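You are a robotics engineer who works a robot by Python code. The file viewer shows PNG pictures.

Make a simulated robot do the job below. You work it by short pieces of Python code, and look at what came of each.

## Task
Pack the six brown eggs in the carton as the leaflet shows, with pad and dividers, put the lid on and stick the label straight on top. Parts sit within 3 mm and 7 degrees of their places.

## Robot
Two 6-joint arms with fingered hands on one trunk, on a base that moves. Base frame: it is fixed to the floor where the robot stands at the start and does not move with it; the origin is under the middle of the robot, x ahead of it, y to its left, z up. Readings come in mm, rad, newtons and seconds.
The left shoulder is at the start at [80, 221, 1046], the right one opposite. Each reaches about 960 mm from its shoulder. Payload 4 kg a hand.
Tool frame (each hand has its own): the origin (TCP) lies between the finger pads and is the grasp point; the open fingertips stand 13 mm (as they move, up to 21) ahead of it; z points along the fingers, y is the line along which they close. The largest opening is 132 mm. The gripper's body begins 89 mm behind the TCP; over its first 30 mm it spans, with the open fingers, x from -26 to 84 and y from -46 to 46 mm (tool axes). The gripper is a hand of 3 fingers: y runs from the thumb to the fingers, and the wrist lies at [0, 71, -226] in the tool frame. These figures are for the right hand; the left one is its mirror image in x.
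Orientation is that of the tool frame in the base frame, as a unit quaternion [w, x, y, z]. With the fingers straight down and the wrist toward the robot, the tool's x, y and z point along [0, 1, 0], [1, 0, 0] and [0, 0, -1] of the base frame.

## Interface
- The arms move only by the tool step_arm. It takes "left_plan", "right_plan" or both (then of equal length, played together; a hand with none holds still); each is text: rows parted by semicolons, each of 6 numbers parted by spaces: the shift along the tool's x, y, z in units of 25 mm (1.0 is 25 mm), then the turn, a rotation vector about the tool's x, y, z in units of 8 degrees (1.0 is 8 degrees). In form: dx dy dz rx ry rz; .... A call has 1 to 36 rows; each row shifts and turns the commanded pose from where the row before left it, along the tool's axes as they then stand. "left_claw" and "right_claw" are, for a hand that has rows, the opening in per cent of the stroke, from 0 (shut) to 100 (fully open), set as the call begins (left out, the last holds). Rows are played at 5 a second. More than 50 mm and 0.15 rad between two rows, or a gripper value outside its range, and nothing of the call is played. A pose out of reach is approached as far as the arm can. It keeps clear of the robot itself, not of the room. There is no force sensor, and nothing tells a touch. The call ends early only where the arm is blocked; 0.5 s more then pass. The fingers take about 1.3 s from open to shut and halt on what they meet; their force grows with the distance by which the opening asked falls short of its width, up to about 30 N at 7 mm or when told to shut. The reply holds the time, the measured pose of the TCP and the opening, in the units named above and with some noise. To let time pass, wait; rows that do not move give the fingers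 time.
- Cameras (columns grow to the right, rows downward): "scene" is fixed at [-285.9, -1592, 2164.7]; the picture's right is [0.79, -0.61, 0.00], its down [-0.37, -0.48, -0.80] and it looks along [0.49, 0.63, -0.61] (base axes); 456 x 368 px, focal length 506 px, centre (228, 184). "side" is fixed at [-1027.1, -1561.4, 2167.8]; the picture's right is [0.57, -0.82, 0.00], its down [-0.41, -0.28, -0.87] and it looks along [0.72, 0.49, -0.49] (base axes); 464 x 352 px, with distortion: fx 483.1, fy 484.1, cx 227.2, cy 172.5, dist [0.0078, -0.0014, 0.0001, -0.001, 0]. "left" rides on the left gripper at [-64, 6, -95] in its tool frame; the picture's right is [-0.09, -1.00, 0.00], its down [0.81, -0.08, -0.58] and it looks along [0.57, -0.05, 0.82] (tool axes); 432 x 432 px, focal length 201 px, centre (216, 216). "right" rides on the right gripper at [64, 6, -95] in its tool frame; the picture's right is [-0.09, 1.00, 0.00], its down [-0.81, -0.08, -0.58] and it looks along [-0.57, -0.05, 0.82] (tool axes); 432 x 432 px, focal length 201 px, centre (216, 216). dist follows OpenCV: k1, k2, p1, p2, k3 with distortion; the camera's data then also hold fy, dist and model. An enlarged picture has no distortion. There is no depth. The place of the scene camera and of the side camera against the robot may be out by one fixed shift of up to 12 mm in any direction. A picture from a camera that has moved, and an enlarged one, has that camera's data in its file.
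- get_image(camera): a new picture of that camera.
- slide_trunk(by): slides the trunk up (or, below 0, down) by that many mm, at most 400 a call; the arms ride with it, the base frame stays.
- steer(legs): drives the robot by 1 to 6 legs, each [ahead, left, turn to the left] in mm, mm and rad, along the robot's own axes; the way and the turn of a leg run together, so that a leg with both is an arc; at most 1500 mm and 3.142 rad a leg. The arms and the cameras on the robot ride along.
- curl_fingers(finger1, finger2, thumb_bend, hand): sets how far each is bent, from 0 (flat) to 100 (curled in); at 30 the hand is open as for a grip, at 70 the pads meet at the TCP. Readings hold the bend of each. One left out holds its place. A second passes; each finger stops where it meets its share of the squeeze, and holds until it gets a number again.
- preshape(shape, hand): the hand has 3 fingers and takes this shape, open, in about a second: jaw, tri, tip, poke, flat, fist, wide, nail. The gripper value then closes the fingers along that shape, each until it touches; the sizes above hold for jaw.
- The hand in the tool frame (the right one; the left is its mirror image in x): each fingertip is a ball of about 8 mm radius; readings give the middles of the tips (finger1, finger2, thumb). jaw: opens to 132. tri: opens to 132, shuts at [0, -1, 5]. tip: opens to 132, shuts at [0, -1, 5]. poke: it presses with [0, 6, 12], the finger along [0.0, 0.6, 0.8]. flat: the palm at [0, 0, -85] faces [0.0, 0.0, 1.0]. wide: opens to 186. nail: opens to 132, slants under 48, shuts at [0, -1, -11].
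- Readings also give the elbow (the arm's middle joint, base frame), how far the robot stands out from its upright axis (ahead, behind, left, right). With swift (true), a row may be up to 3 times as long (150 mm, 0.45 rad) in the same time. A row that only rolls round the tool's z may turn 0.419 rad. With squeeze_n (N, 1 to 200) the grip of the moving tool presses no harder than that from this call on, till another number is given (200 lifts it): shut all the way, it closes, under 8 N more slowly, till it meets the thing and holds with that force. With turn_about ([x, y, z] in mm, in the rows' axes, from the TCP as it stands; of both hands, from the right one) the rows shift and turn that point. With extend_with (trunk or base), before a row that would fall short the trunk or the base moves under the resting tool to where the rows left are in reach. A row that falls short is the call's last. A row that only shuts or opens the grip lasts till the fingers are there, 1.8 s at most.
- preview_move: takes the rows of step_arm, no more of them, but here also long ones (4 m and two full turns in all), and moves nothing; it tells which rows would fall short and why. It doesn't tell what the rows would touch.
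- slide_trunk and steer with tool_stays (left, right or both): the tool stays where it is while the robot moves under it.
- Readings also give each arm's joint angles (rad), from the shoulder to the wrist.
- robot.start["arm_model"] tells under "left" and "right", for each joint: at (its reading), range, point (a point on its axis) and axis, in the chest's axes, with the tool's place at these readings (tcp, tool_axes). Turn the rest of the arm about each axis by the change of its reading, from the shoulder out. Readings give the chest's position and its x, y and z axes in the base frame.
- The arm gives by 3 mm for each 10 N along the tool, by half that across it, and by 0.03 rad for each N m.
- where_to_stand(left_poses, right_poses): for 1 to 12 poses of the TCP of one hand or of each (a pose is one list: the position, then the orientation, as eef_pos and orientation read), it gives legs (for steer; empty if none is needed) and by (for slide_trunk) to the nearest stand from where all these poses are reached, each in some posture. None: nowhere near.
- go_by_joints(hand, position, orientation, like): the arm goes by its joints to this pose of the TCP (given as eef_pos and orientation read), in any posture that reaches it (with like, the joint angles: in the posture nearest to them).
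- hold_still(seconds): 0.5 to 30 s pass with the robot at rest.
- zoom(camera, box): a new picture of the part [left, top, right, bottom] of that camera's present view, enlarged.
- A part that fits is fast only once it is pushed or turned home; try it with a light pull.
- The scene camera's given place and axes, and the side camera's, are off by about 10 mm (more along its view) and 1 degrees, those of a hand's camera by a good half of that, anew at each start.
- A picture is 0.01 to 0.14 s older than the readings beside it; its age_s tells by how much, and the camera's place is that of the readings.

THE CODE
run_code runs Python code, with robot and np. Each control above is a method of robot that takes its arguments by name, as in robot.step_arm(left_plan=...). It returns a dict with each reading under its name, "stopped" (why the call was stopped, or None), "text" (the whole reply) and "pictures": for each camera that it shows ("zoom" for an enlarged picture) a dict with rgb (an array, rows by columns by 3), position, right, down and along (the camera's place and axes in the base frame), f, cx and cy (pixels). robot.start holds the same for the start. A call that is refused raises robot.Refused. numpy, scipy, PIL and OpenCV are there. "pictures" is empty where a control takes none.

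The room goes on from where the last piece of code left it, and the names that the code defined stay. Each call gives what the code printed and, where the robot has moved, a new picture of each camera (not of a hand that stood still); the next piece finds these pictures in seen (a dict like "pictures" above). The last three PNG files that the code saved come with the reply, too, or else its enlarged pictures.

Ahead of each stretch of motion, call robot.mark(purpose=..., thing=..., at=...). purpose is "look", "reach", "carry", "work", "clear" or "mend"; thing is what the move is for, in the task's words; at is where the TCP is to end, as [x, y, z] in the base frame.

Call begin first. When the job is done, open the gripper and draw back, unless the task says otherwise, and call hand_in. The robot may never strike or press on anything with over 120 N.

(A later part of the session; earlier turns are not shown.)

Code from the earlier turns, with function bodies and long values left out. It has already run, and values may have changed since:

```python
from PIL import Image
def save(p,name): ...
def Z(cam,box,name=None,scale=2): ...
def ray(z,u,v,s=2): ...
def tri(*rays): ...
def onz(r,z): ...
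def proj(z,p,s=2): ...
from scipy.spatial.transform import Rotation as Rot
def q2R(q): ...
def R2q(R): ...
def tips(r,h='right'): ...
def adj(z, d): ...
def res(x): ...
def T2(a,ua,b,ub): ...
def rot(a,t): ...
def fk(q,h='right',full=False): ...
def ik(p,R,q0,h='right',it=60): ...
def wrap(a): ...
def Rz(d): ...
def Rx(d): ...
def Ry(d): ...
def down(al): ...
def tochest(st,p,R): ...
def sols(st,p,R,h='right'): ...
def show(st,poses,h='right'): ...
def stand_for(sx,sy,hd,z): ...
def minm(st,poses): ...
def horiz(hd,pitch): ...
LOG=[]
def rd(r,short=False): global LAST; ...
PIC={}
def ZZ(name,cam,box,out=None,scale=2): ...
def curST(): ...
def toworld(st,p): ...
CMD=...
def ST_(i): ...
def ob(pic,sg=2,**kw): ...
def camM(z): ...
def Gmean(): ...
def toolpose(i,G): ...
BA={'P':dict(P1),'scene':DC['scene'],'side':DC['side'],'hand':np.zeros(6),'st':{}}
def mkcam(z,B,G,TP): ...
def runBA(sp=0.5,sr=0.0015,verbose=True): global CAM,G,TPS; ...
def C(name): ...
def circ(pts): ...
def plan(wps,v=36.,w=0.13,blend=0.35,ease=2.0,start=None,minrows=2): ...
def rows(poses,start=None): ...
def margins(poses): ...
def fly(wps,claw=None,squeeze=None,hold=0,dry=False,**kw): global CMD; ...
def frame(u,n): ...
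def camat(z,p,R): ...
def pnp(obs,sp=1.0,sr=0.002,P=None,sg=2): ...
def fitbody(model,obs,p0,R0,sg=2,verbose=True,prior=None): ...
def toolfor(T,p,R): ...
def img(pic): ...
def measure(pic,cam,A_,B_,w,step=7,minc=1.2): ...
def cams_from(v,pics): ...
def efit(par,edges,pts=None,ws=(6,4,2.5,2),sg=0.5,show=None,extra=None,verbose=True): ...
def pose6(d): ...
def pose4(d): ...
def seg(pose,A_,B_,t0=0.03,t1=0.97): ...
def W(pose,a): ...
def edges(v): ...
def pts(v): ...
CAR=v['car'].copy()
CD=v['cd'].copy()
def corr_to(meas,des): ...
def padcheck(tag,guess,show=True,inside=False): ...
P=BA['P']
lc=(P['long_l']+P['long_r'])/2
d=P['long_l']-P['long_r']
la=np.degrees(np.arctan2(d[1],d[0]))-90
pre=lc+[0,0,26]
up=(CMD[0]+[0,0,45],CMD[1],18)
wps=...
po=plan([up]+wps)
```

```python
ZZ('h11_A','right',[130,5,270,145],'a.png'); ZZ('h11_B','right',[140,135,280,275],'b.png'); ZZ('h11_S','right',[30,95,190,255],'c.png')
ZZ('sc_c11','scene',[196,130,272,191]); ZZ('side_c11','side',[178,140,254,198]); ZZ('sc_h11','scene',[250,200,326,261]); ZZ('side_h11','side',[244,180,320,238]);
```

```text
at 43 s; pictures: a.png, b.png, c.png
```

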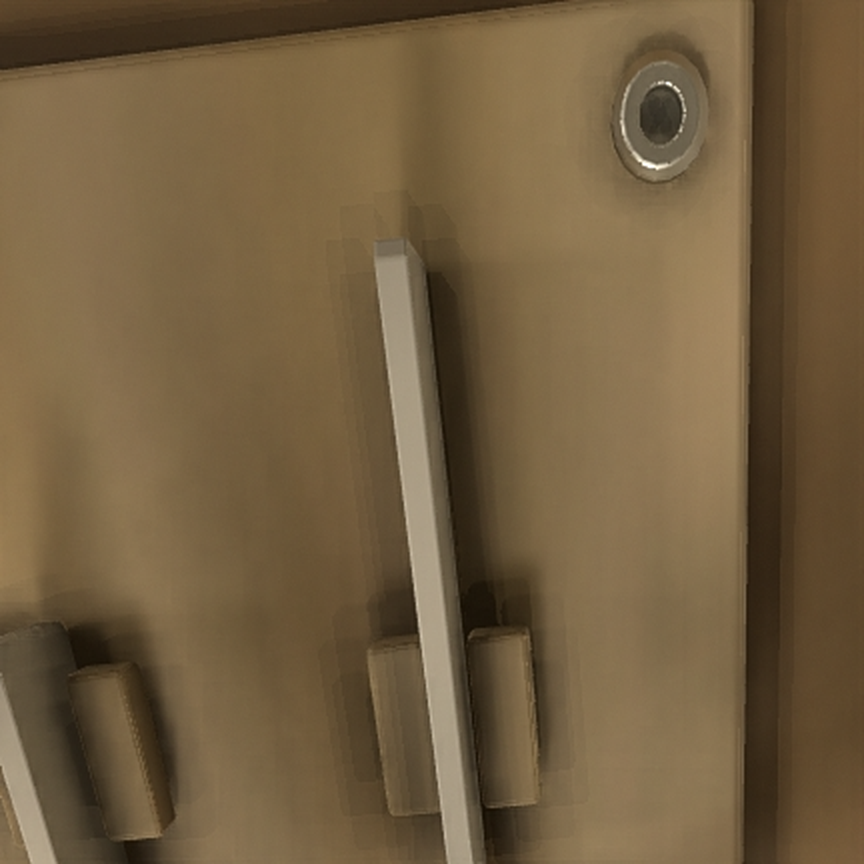

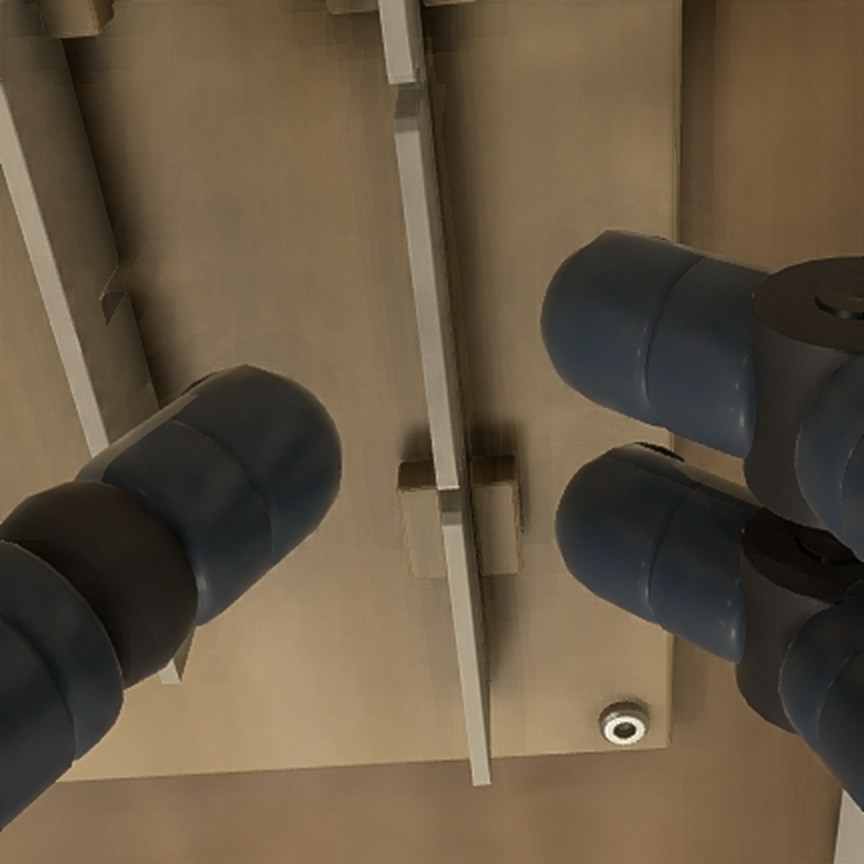

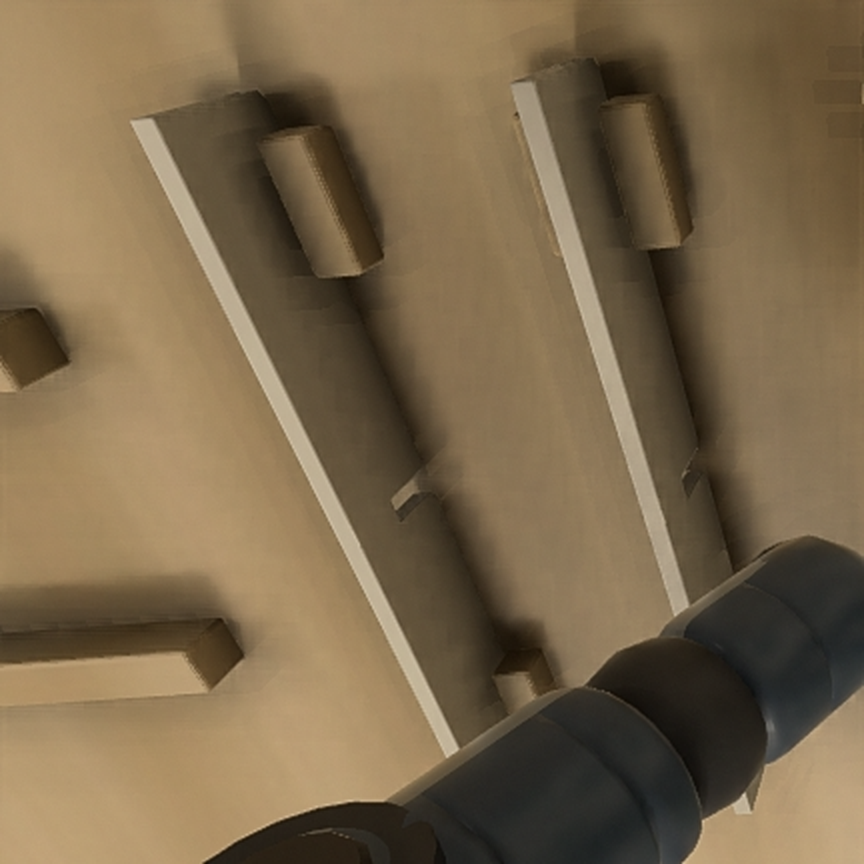

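```python
i11=PIC['h11_A']['state']; i2=PIC['h2_div']['state']
pt,Rt=pnp([('h11_A','screw_fl',(661,115)),('h11_B','screw_fr',(624,728)),('h11_S','s1_l',(143,120)),('h11_S','s2_l',(524,82)),('h11_S','s2_r',(744,813))])
def edges(v):
    E=[]; t=v['t']/2; H=v['H']
    def e(pics,po,A_,B_,*tt):
        for k in pics.split(): E.append((k,)+seg(po,A_,B_,*tt))
    po=pose4(v['long']); L=v['L']
    for tt in ((0.03,0.31),(0.37,0.63),(0.69,0.97)):
        e('h11_A h11_B h2_div',po,(-t,-L,0),(-t,L,0),*tt); e('h11_A h11_B h2_div sc_div side_div',po,(t,-L,0),(t,L,0),*tt)
    e('h2_div',po,(-t,-L,-H),(-t,L,-H),0.33,0.66); e('h2_div',po,(-t,-L,-H),(-t,L,-H),0.83,0.97);e('h2_div',po,(-t,-L,-H),(-t,L,-H),0.03,0.17)
    e('h2_div',po,(-t,L,-2),(-t,L,-H+2)); e('h2_div',po,(-t,-L,-2),(-t,-L,-H+2))
    for n in ('s1','s2'):
        po=pose4(v[n]); L=v['Ls']
        e('h11_S',po,(-t,-L,0),(-t,L,0),0.4,0.98); e('h11_S',po,(t,-L,0),(t,L,0),0.4,0.98)
        e('h2_div',po,(-t,-L,0),(-t,L,0)); e('h2_div sc_div side_div',po,(t,-L,0),(t,L,0))
        e('h2_div',po,(-t,-L,-H),(-t,L,-H),0.25,0.45);e('h2_div',po,(-t,-L,-H),(-t,L,-H),0.55,0.75)
        e('h2_div',po,(-t,L,-1),(-t,L,-H+2)); e('h2_div',po,(-t,-L,-1),(-t,-L,-H+2))
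    return E
def pts(v):
    o=[('h11_A',P['screw_fl'],(661,115),4),('h11_B',P['screw_fr'],(624,728),4),('h2_div',P['screw_fl'],(757,426),2),('h2_padL',P['screw_nr'],(113,307),2),('h2_padR',P['screw_nl'],(538,87),2)]
    po=pose4(v['long']); L=v['L']; o+=[('h11_A',W(po,(0,L,-1.2)),(390,239),3),('h11_B',W(po,(0,-L+1.2,0)),(482,785),3)]
    po=pose4(v['s1']); L=v['Ls']; o+=[('h11_S',W(po,(0,L,0)),(143,120),2),('h2_div',W(po,(0,L,0)),(557,227),3),('h2_div',W(po,(0,-L,0)),(70,386),3)]
    po=pose4(v['s2']); o+=[('h11_S',W(po,(0,L,0)),(524,82),2),('h11_S',W(po,(0,-L,0)),(744,813),2)]
    return o
par={'long':([813.6,-650.7,826.3,6.6],[2,2,2,.5]),'s1':([734,-660,826.3,6.6],[2,2,2,.5]),'s2':([773.7,-655.3,826.3,6.6],[2,2,2,.5]),'t':(2.4,.3),'H':(20,1),'L':(74.4,1),'Ls':(50.2,.5),
'st%d'%i11:(np.zeros(6),[.12,.12,.12,.8,.8,.8]),'st%d'%i2:(np.zeros(6),[.1,.1,.1,.6,.6,.6]),'scene':(np.zeros(2),1),'side':(np.zeros(2),1)}
vk=efit(par,edges,pts,ws=(3,2,2),show=['h11_A','h2_div','h11_S'])
def truepose(v,i=None):
    i=len(LOG)-1 if i is None else i
    p,R=toolpose(i,G); d=v['st%d'%i]; return p+d[3:],Rot.from_rotvec(np.radians(d[:3])).as_matrix()@R
pt,Rt=truepose(vk); print(pt-CMD[0],np.degrees(Rot.from_matrix(Rt@CMD[1].T).as_rotvec()).round(2).tolist())
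```

```text
pnp res [-3. -1. -2.  2. -0. -1.  3.  0.  3.  1.] true-cmd [ 1.7 -1.4  0. ] [-0.03, -0.23, 0.38]
  long [812.29, -650.52, 827.04, 6.52] +- [0.3, 0.22, 0.37, 0.05]
  s1 [733.1, -659.49, 826.86, 6.5] +- [0.26, 0.18, 0.35, 0.09]
  s2 [772.69, -654.9, 826.95, 6.47] +- [0.27, 0.19, 0.35, 0.09]
  t 2.49 +- 0.03
  H 20.0 +- 0.07
  L 74.31 +- 0.15
  Ls 50.04 +- 0.09
  st16 [-0.01, -0.02, -0.01, -0.42, -1.63, -0.07] +- [0.1, 0.12, 0.06, 0.31, 0.2, 0.38]
  st3 [0.01, 0.06, 0.03, -0.17, 0.2, 0.07] +- [0.06, 0.07, 0.06, 0.17, 0.21, 0.29]
  scene [-0.04, -0.06] +- [0.57, 0.85]
  side [0.26, 0.08] +- [0.35, 0.97]
  edges [None, 0.02, -0.18, None, -0.0, 0.16, -0.03, -0.02, None, 0.1, -0.15, None, -0.08, 0.16, -0.02, 0.0, 0.12, 0.12, -0.17, -0.11, -0.16, 0.17, 0.01, 0.05, 0.02, -0.05, 0.01, 0.01, 0.04, -0.14, 0.07, -0.14, 0.11, 0.02, -0.03, -0.02, 0.05, -0.14, 0.22, -0.04, 0.0, -0.14, 0.15, 0.08, -0.02, -0.04, -0.01, 0.19, -0.18]
[ 1.4 -1.4  0.5] [0.04, -0.26, 0.24]
at 43 s; pictures: a.png, b.png, c.png
```

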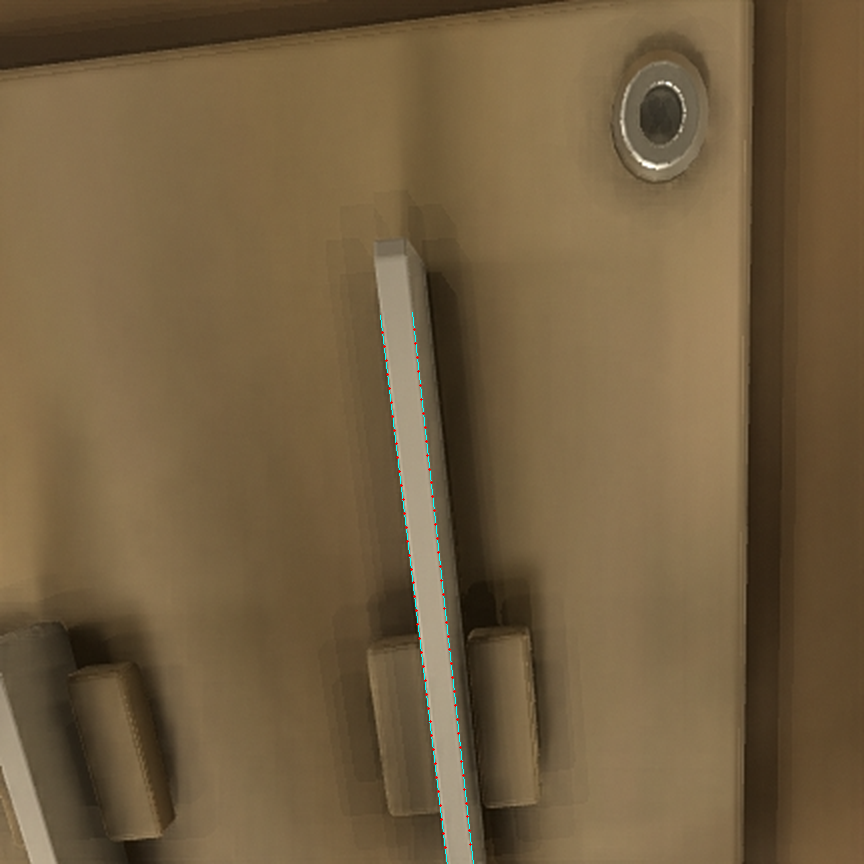

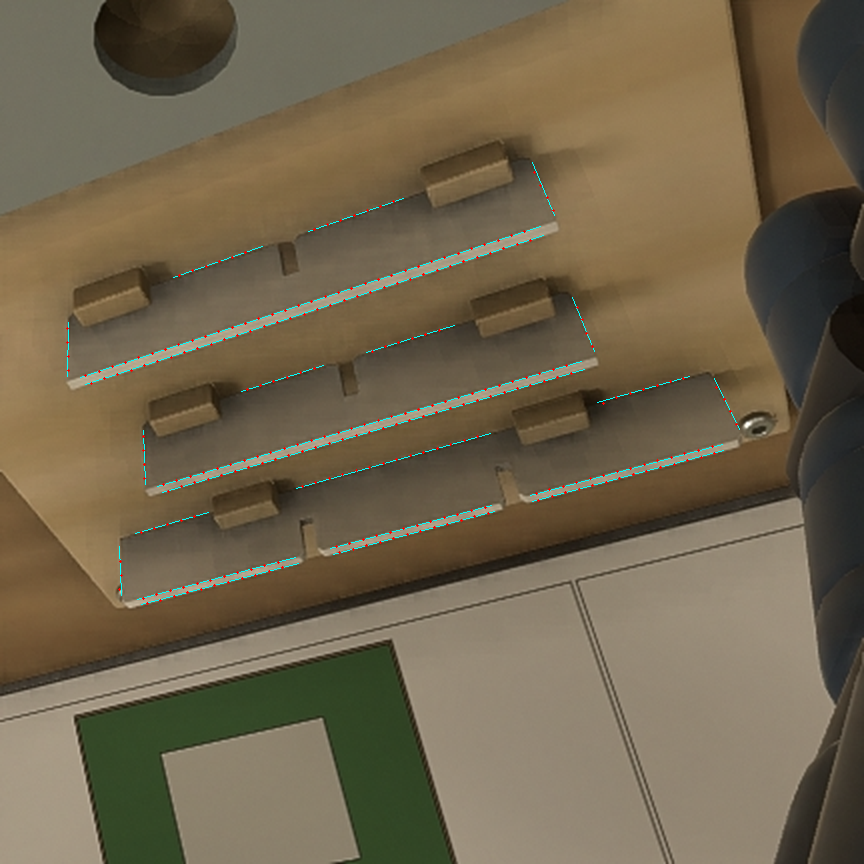

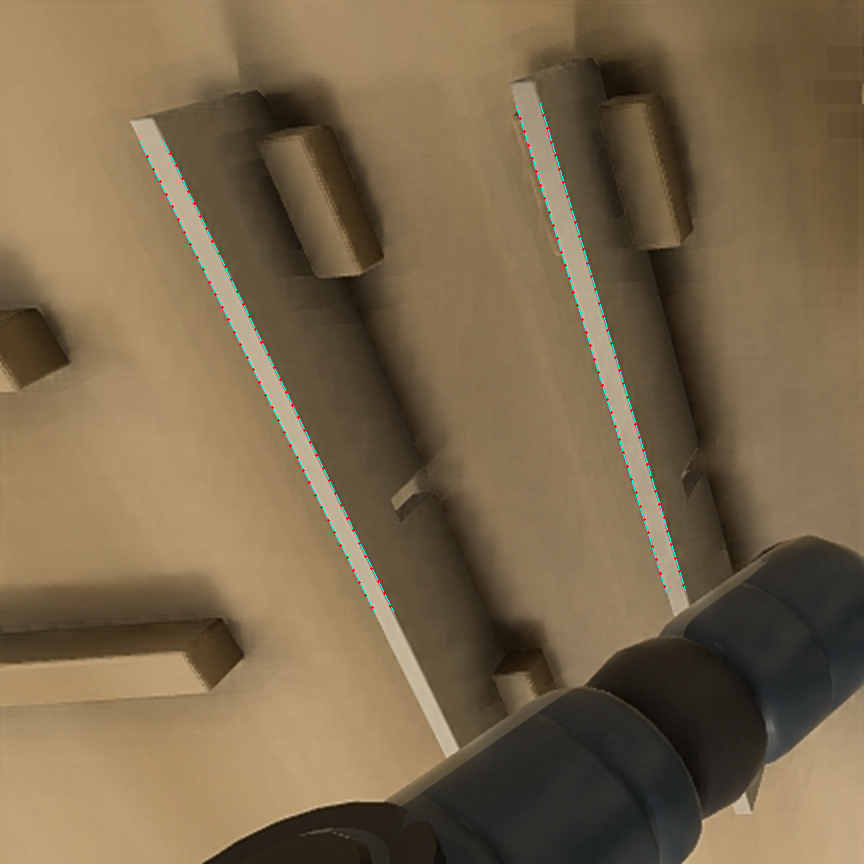

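```python
def goto_true(ptrue,Rtrue,pdes,Rdes): return corr_to((ptrue,Rtrue),(pdes,Rdes))
lg=vk['long']; Rg=down(lg[3]); pg=np.array([lg[0],lg[1],825.6])+0.5*Rg[:,1]
t=goto_true(pt,Rt,pg,Rg); print(t[0])
r=fly([t+(10,)])
r=fly([],claw=0,squeeze=12,hold=1)
ZZ('h12_A','right',[130,5,270,145],'a.png'); ZZ('h12_B','right',[140,150,280,290],'b.png'); ZZ('side_h12','side',[254,190,304,228],'c.png');
```

```text
[ 811.4 -649.   825.2]
t 44.5 stopped None p [811.7, -648.4, 826.1] alpha 6.3 z [-0.004, -0.004, -1.0] w 19.9
 q [62.0, 32.0, 0.0, 35.0, -29.0, -96.0, -43.0] tips [[11.8, 17.6, 5.1], [-11.3, 18.9, 5.4], [-0.6, -19.3, 3.9]] bend [64.0, 64.0, 64.0] chest [333.1, -113.2, 1520.6] base [330.9, -111.8, 0.363]
 err [0.3 0.6 0.9] [-0.21, -0.03, 0.04] rows 5
t 45.9 stopped None p [812.2, -648.4, 825.9] alpha 6.3 z [-0.005, -0.006, -1.0] w 0.3
 q [62.0, 32.0, 0.0, 35.0, -29.0, -96.0, -43.0] tips [[12.4, 8.1, 5.1], [-12.1, 7.5, 4.7], [-0.2, -7.2, 3.0]] bend [70.0, 70.0, 71.0] chest [333.4, -113.3, 1520.6] base [330.9, -111.8, 0.363]
 err [0.8 0.6 0.7] [-0.3, 0.05, 0.04] rows 1
at 46 s; pictures: scene, right, side, a.png, b.png, c.png
```

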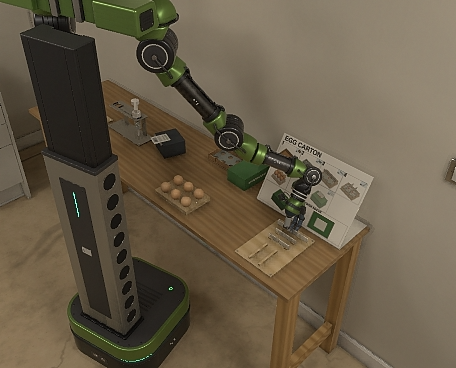

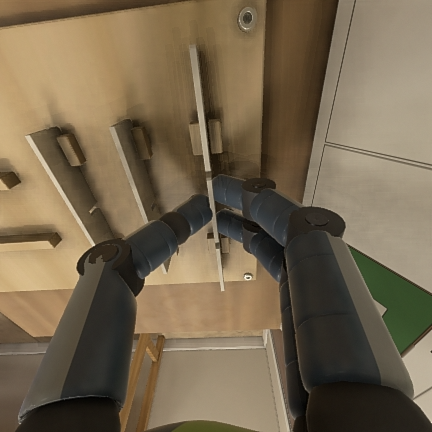

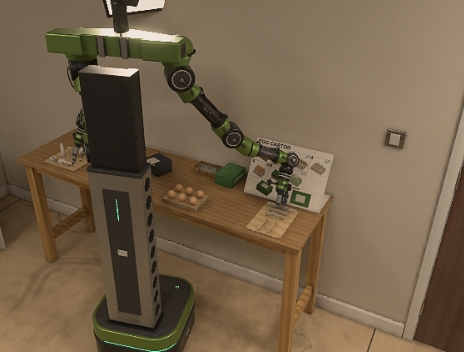

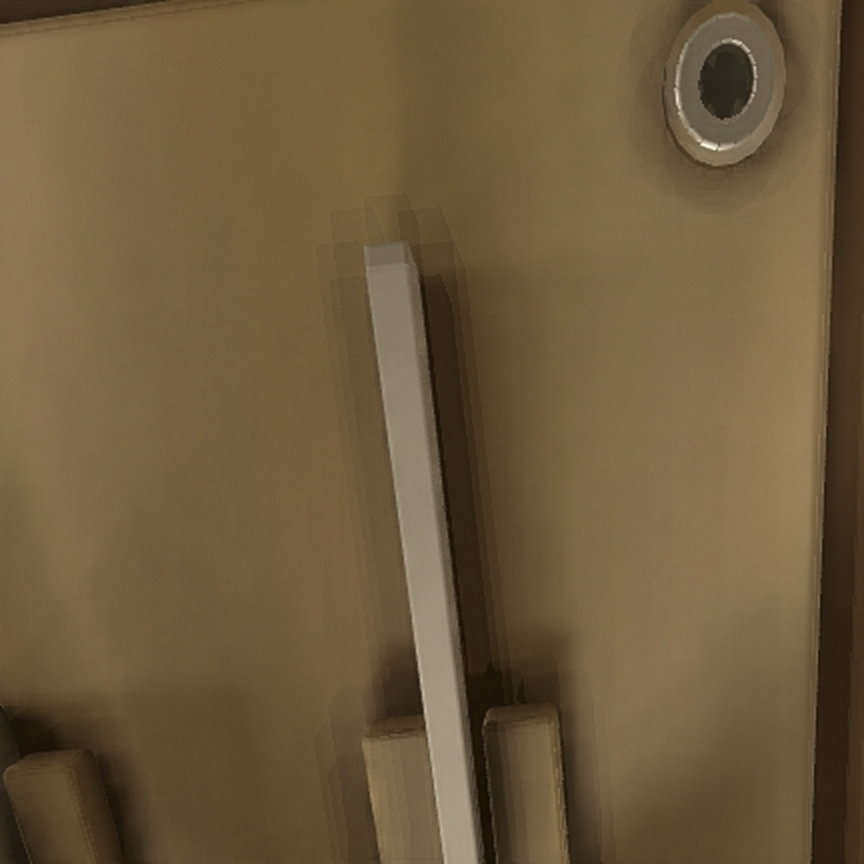

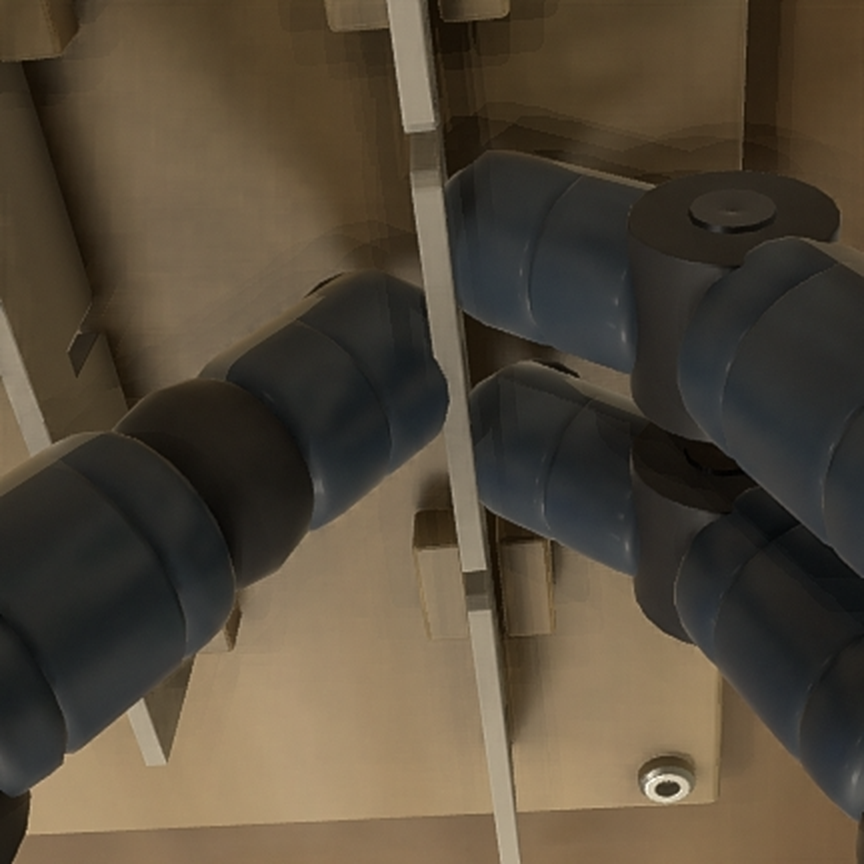

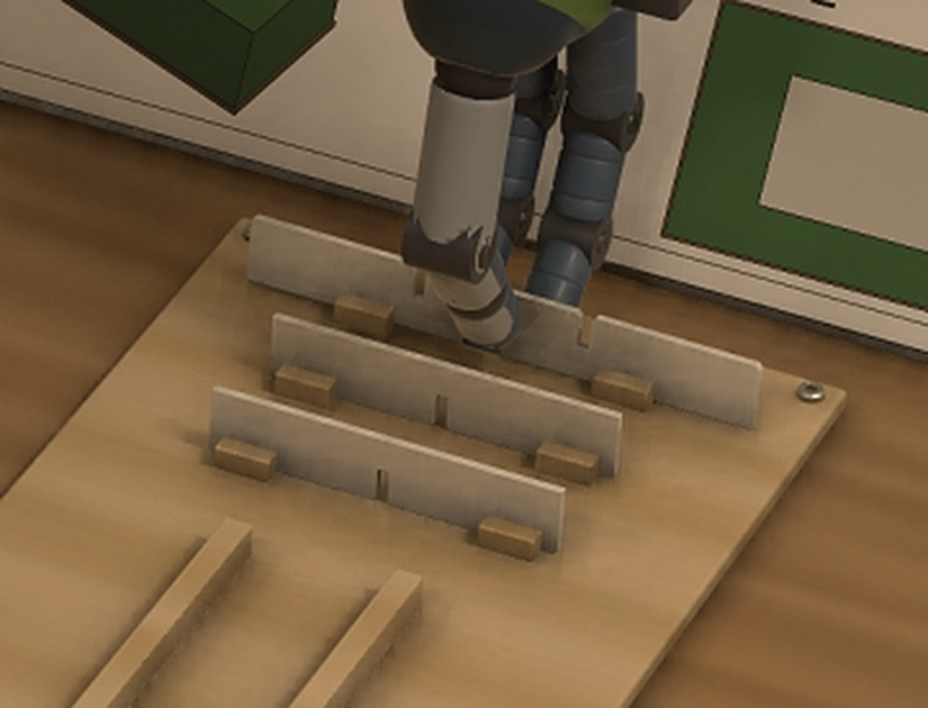

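```python
c0=CMD[0].copy()
wps=[(c0+[0,0,14],CMD[1],10),(c0+[-4,3,32],down(9),20),(np.array([775,-540,880]),down(48)),(np.array([775,-350,893]),down(102)),(np.array([865,-165,893]),down(168)),(np.array([CAR[0],CAR[1],875]),down(180+CAR[3])),(np.array([CAR[0],CAR[1],856]),down(180+CAR[3]),12)]
po=plan(wps); m=margins(po); print(len(po),m)
assert m[0][0]>3
robot.mark(purpose="carry",thing="long divider",at=[float(CAR[0]),float(CAR[1]),827])
r=fly(wps)
```

```text
30 ((12, 4), array([  -4.,    4.,   81.,  -16.,  -48., -155.]))
t 53.2 stopped None p [917.6, -112.2, 854.4] alpha -172.9 z [-0.001, 0.001, -1.0] w 0.0
 q [-4.0, 3.0, 0.0, 82.0, -15.0, -48.0, -156.0] tips [[12.4, 8.1, 5.1], [-12.1, 7.5, 4.7], [-0.2, -7.1, 4.4]] bend [70.0, 70.0, 70.0] chest [331.8, -111.4, 1521.0] base [330.9, -111.8, 0.363]
 err [ 0.4 -0.6 -1.6] [0.08, 0.09, -0.13] rows 30
at 53 s; pictures: scene, right, side
```

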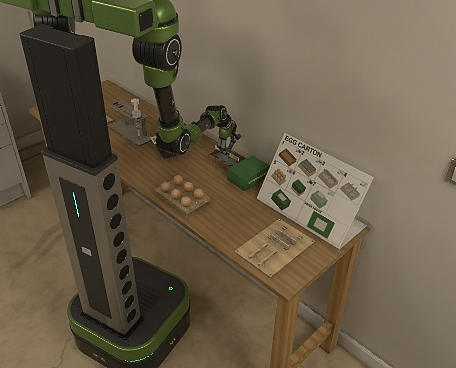

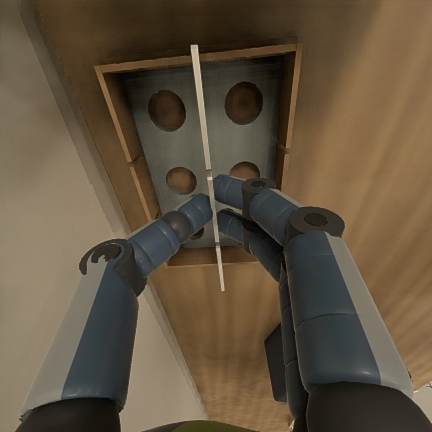

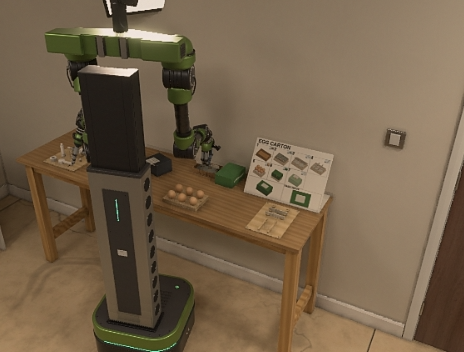

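```python
ZZ('h13_A','right',[160,20,232,92],'a.png'); ZZ('h13_B','right',[175,225,247,297],'b.png'); ZZ('h13_all','right',[80,25,320,305]); ZZ('sc_h13','scene',[200,135,260,183],'c.png'); ZZ('side_h13','side',[182,146,242,192]);
ZZ('h13_TL','right',[85,45,165,185]); ZZ('h13_TR','right',[240,30,320,170]); ZZ('h13_M','right',[170,150,260,260]);
```

```text
at 53 s; pictures: a.png, b.png, c.png
```

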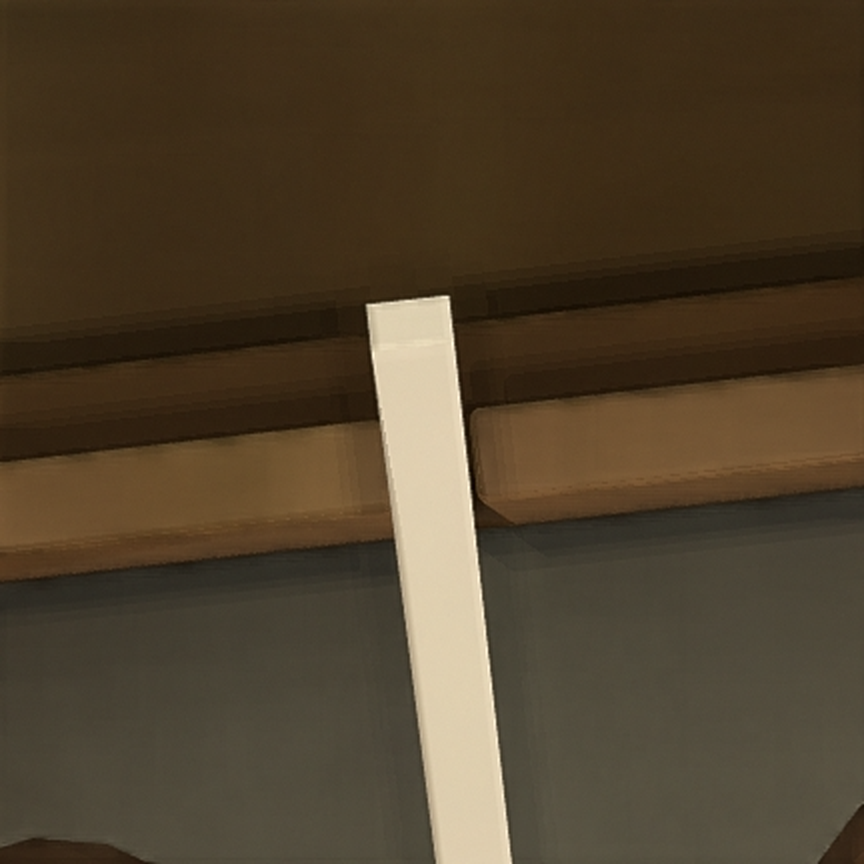

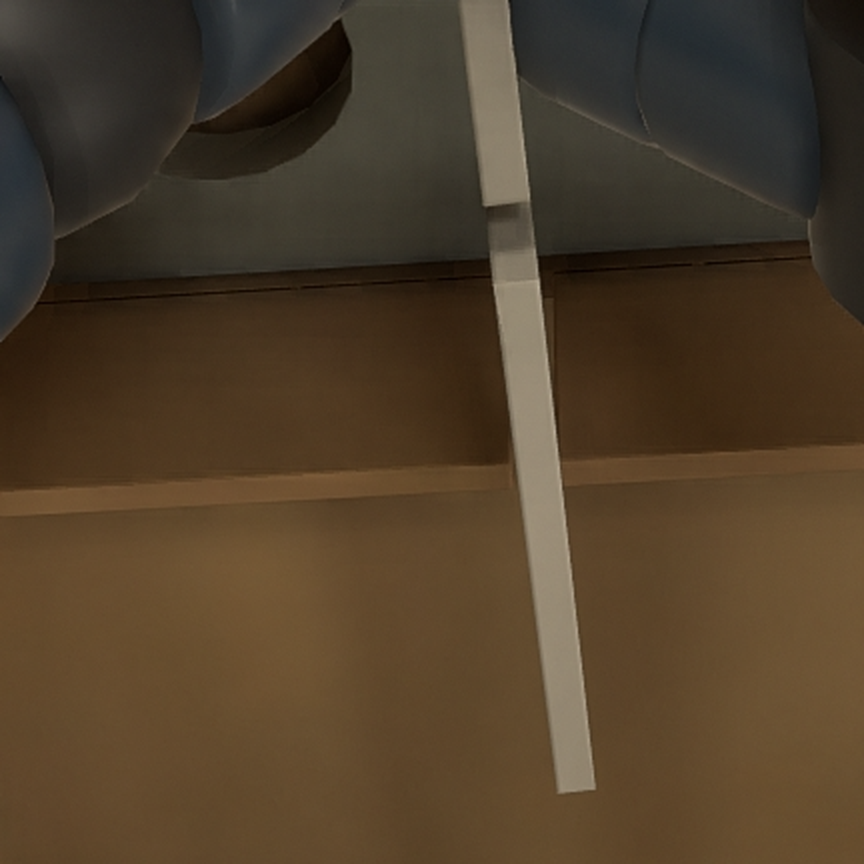

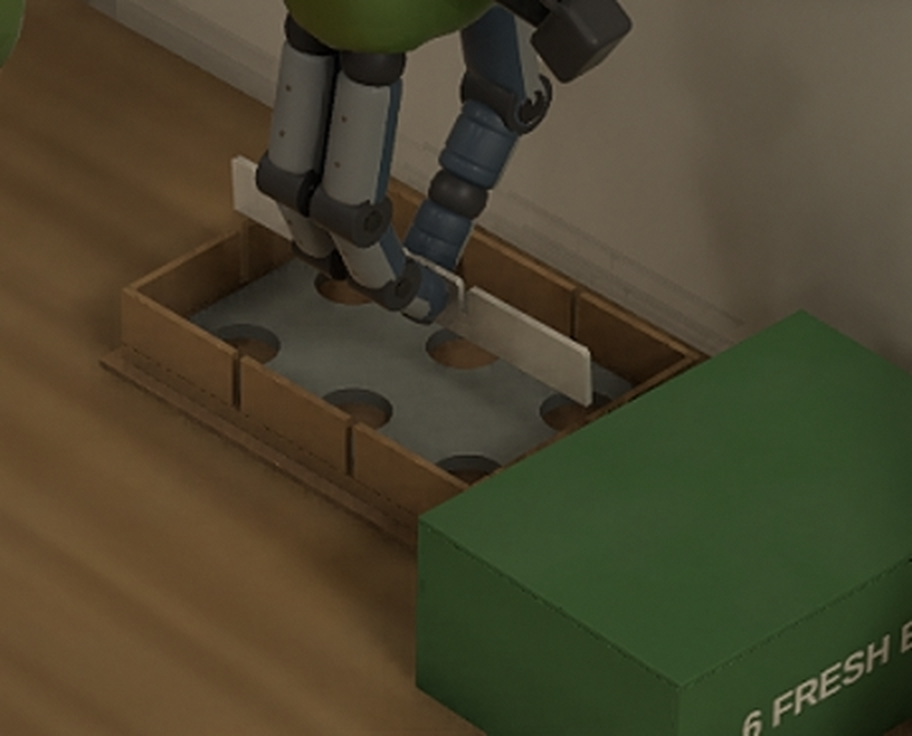

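```python
def carton_edges(c,pics,sides='NFLR',inner=True):
    a,b,w=CD; E=[]
    for k in pics:
        for t in ((0.04,0.30),(0.37,0.63),(0.70,0.96)):
            for s,sg in (('N',-1),('F',1)):
                if s in sides:
                    E.append((k,)+seg(c,(sg*a,-b,0),(sg*a,b,0),*t))
                    if inner: E.append((k,)+seg(c,(sg*(a-w),-b,0),(sg*(a-w),b,0),*t))
        for t in ((0.06,0.44),(0.56,0.94)):
            for s,sg in (('R',-1),('L',1)):
                if s in sides:
                    E.append((k,)+seg(c,(-a,sg*b,0),(a,sg*b,0),*t))
                    if inner: E.append((k,)+seg(c,(-a,sg*(b-w),0),(a,sg*(b-w),0),*t))
    return E
def divcheck(tag,guess,ptsf=None,ws=(7,4,2.5,2),sig=[1.5,1.5,1.5,.7,3,1]):
    A_,B_,AL,S1,S2,TL,TR,M_=[tag+'_A',tag+'_B',tag+'_all','sc_'+tag,'side_'+tag,tag+'_TL',tag+'_TR',tag+'_M']
    i=PIC[A_]['state']; t=1.25; L=74.3; H=20
    def edges(v):
        c=pose4(v['car']); po=pose6(v['div']); E=carton_edges(c,[TL,TR],'NFR')+carton_edges(c,[A_],'R',False)+carton_edges(c,[B_],'L')
        def e(pics,po,a,b,*tt):
            for k in pics: E.append((k,)+seg(po,a,b,*tt))
        for tt in ((0.03,0.31),(0.69,0.97)):
            e([A_,B_],po,(-t,-L,0),(-t,L,0),*tt)
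        e([S1,S2],po,(t,-L,0),(t,L,0),0.03,0.28); e([S1,S2],po,(-t,-L,-H),(-t,L,-H),0.03,0.3); e([S1,S2],po,(t,-L,-2),(t,-L,-H+2)); e([S1,S2],po,(-t,L,-2),(-t,L,-H+2))
        return E
    par={'car':(CAR,[.4,.4,.4,.1]),'div':(guess,sig),'st%d'%i:(np.zeros(6),[.15,.15,.15,1,1,1]),'scene':([0.2,-0.12],.3),'side':([0.55,0.35],.3)}
    return efit(par,edges,ptsf,ws=ws,show=[AL,S1,S2])
i=PIC['h13_A']['state']
def pts(v):
    po=pose6(v['div']); L=74.3; t=1.25; c=pose4(v['car']); a,b,w=CD
    return [('h13_A',W(po,(-t,-L,-1.3)),(449,295),3),('h13_A',W(po,(t,-L,-1.3)),(369,304),3),('h13_B',W(po,(-t,L-1.3,0)),(595,790),3),('h13_B',W(po,(t,L-1.3,0)),(559,793),3),
    ('sc_h13',W(po,(-t,-L,-19)),(587,404),3),('sc_h13',W(po,(-t,L,-1)),(232,160),3),('sc_h13',W(c,(-a,b,0)),(123,291),3),
    ('h13_all',W(c,(a,-b,0)),((95-80+20)*864/280,(66-25)*864/280),6),('h13_all',W(c,(-a,-b,0)),((302-80+20)*864/280,(43-25)*864/280),6)]
v=divcheck('h13',[CAR[0],CAR[1],856,CAR[3],-5,0],pts,ws=(4,2.5,2))
c=pose4(v['car'])
for k,uv in (('h13_A',(474,412)),('h13_A',(480,492)),('h13_B',(510,464)),('h13_B',(560,460))):
    i=PIC[k]['state']; p_=onz(ray(cams_from(v,[k])[k],*uv),c[0][2]); print(k,(c[1].T@(p_-c[0])).round(2).tolist())
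```

```text
car [917.75, -111.52, 829.1, 7.11] +- [0.41, 0.33, 0.36, 0.09]
  div [915.57, -112.87, 857.12, 7.33, -4.42, -0.19] +- [0.41, 0.31, 0.32, 0.09, 0.6, 0.23]
  st19 [0.06, 0.01, 0.26, -2.08, 0.61, 0.32] +- [0.02, 0.06, 0.09, 0.4, 0.33, 0.36]
  scene [0.18, -0.04] +- [0.24, 0.25]
  side [0.33, 0.23] +- [0.23, 0.21]
  edges [None, None, -0.04, 0.13, None, None, -0.16, 0.12, None, None, None, None, None, None, 0.01, -0.15, 0.18, -0.08, None, None, 0.1, -0.21, None, None, None, None, None, None, -0.04, -0.43, None, None, 0.2, 0.04, 0.29, -0.52, 0.17, -0.18, 0.05, None, None, -0.0, -0.01, -0.02, 0.01, 0.04, 0.01, -0.08, 0.08, 0.03]
h13_A [-1.87, -74.4, 0.0]
h13_A [-1.77, -71.9, 0.0]
h13_B [1.74, 71.76, 0.0]
h13_B [-2.0, 71.62, 0.0]
at 53 s; pictures: a.png, b.png, c.png
```

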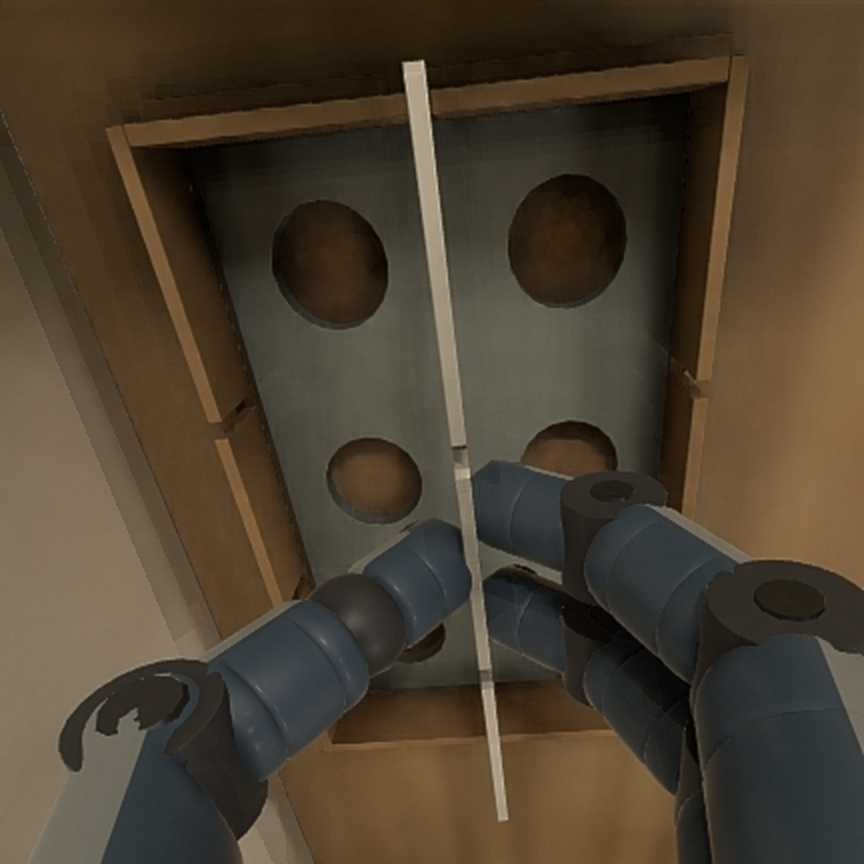

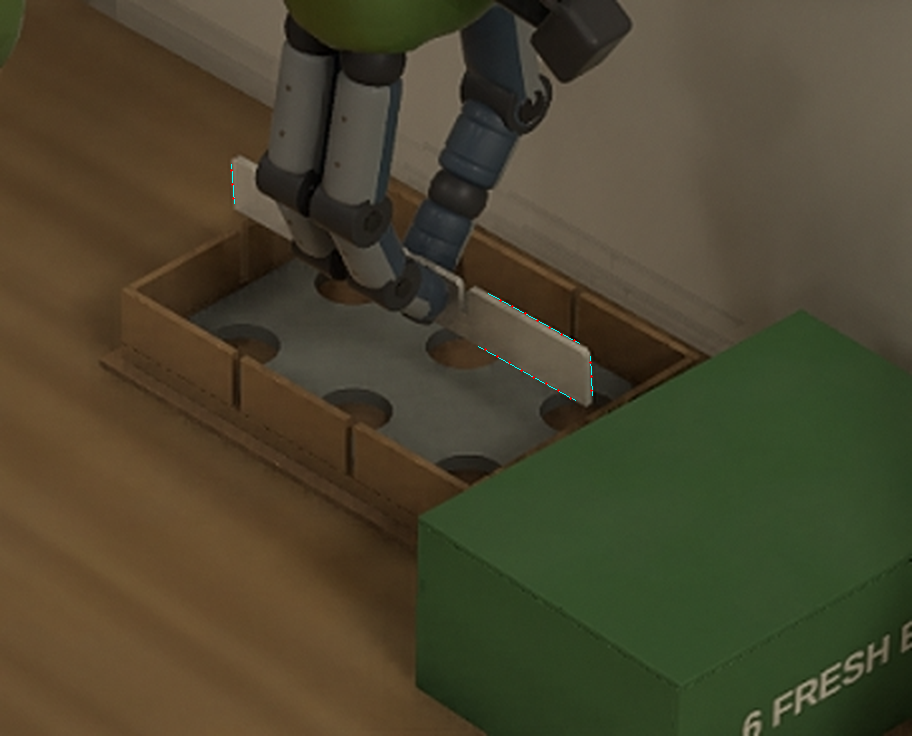

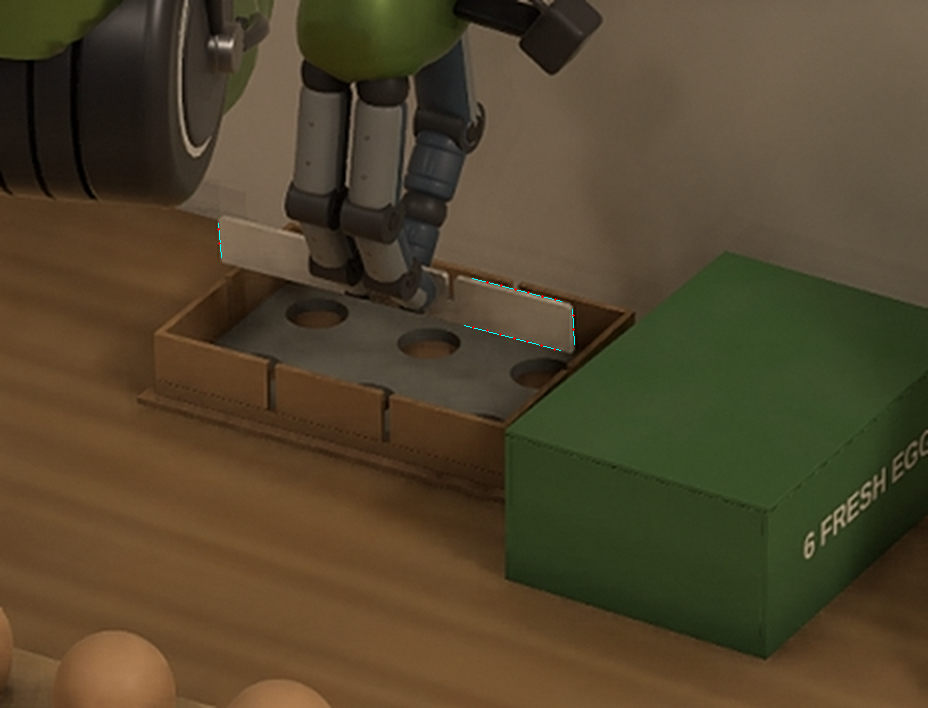

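```python
CAR=v['car'].copy()
d=v['div'].copy(); d[4]=-4.8
t=corr_to(pose6(d),(np.array([CAR[0],CAR[1],CAR[2]+22.2]),Rz(CAR[3])))
r=fly([t+(4,)],w=0.04)
def snapdiv(tag):
    ZZ(tag+'_A','right',[160,20,232,92]); ZZ(tag+'_B','right',[175,225,247,297]); ZZ(tag+'_all','right',[70,25,320,305]); ZZ('sc_'+tag,'scene',[200,135,260,183]); ZZ('side_'+tag,'side',[182,146,242,192]);
    ZZ(tag+'_TL','right',[60,45,165,185]); ZZ(tag+'_TR','right',[220,30,320,170]); ZZ(tag+'_M','right',[170,150,260,260]);
snapdiv('h14')
def pts(v):
    po=pose6(v['div']); L=74.3; t=1.25
    return [('h14_A',W(po,(-t,-L,-1.3)),(449,295),6),('h14_A',W(po,(t,-L,-1.3)),(369,304),6),('h14_B',W(po,(-t,L-1.3,0)),(595,790),6),('h14_B',W(po,(t,L-1.3,0)),(559,793),6)]
v=divcheck('h14',[CAR[0],CAR[1],CAR[2]+22.2,CAR[3],0,0],pts,ws=(12,7,4,2.5,2),sig=[1,1,1,.5,1,.5])
def sv(pic,fn,scale=2):
    im=Image.fromarray(PIC[pic]['rgb']); im.resize((im.width*scale,im.height*scale),Image.LANCZOS).save(fn)
sv('h14_A','a.png'); sv('h14_B','b.png'); sv('h14_all','c.png')
```

```text
t 54.3 stopped None p [918.3, -110.9, 850.5] alpha -172.9 z [-0.077, -0.009, -0.997] w 0.0
 q [-3.0, 6.0, 0.0, 78.0, -13.0, -51.0, -158.0] tips [[12.4, 8.1, 5.1], [-12.1, 7.5, 4.7], [-0.2, -7.1, 4.4]] bend [70.0, 70.0, 70.0] chest [332.1, -111.3, 1521.0] base [330.9, -111.8, 0.363]
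 err [-1.  -0.7  0.5] [-0.1, -0.35, 0.17] rows 5
  car [917.9, -111.53, 829.26, 7.07] +- [0.32, 0.3, 0.37, 0.08]
  div [917.42, -111.07, 852.64, 7.27, 0.25, -0.18] +- [0.32, 0.29, 0.31, 0.08, 0.58, 0.24]
  st20 [0.03, 0.0, 0.09, -1.13, 0.83, -0.22] +- [0.02, 0.06, 0.08, 0.32, 0.3, 0.37]
  scene [0.15, 0.07] +- [0.24, 0.25]
  side [0.4, 0.25] +- [0.22, 0.21]
  edges [None, None, -0.0, 0.11, None, None, -0.15, 0.15, None, None, None, None, None, None, 0.0, -0.11, 0.26, -0.11, None, None, -0.01, -0.21, None, None, None, None, None, None, -0.19, -0.28, None, None, 0.17, 0.07, 0.45, -0.39, 0.25, -0.33, 0.02, None, None, -0.01, 0.01, 0.02, 0.07, 0.08, 0.02, -0.13, 0.01, 0.07]
at 54 s; pictures: scene, right, side, a.png, b.png, c.png
```

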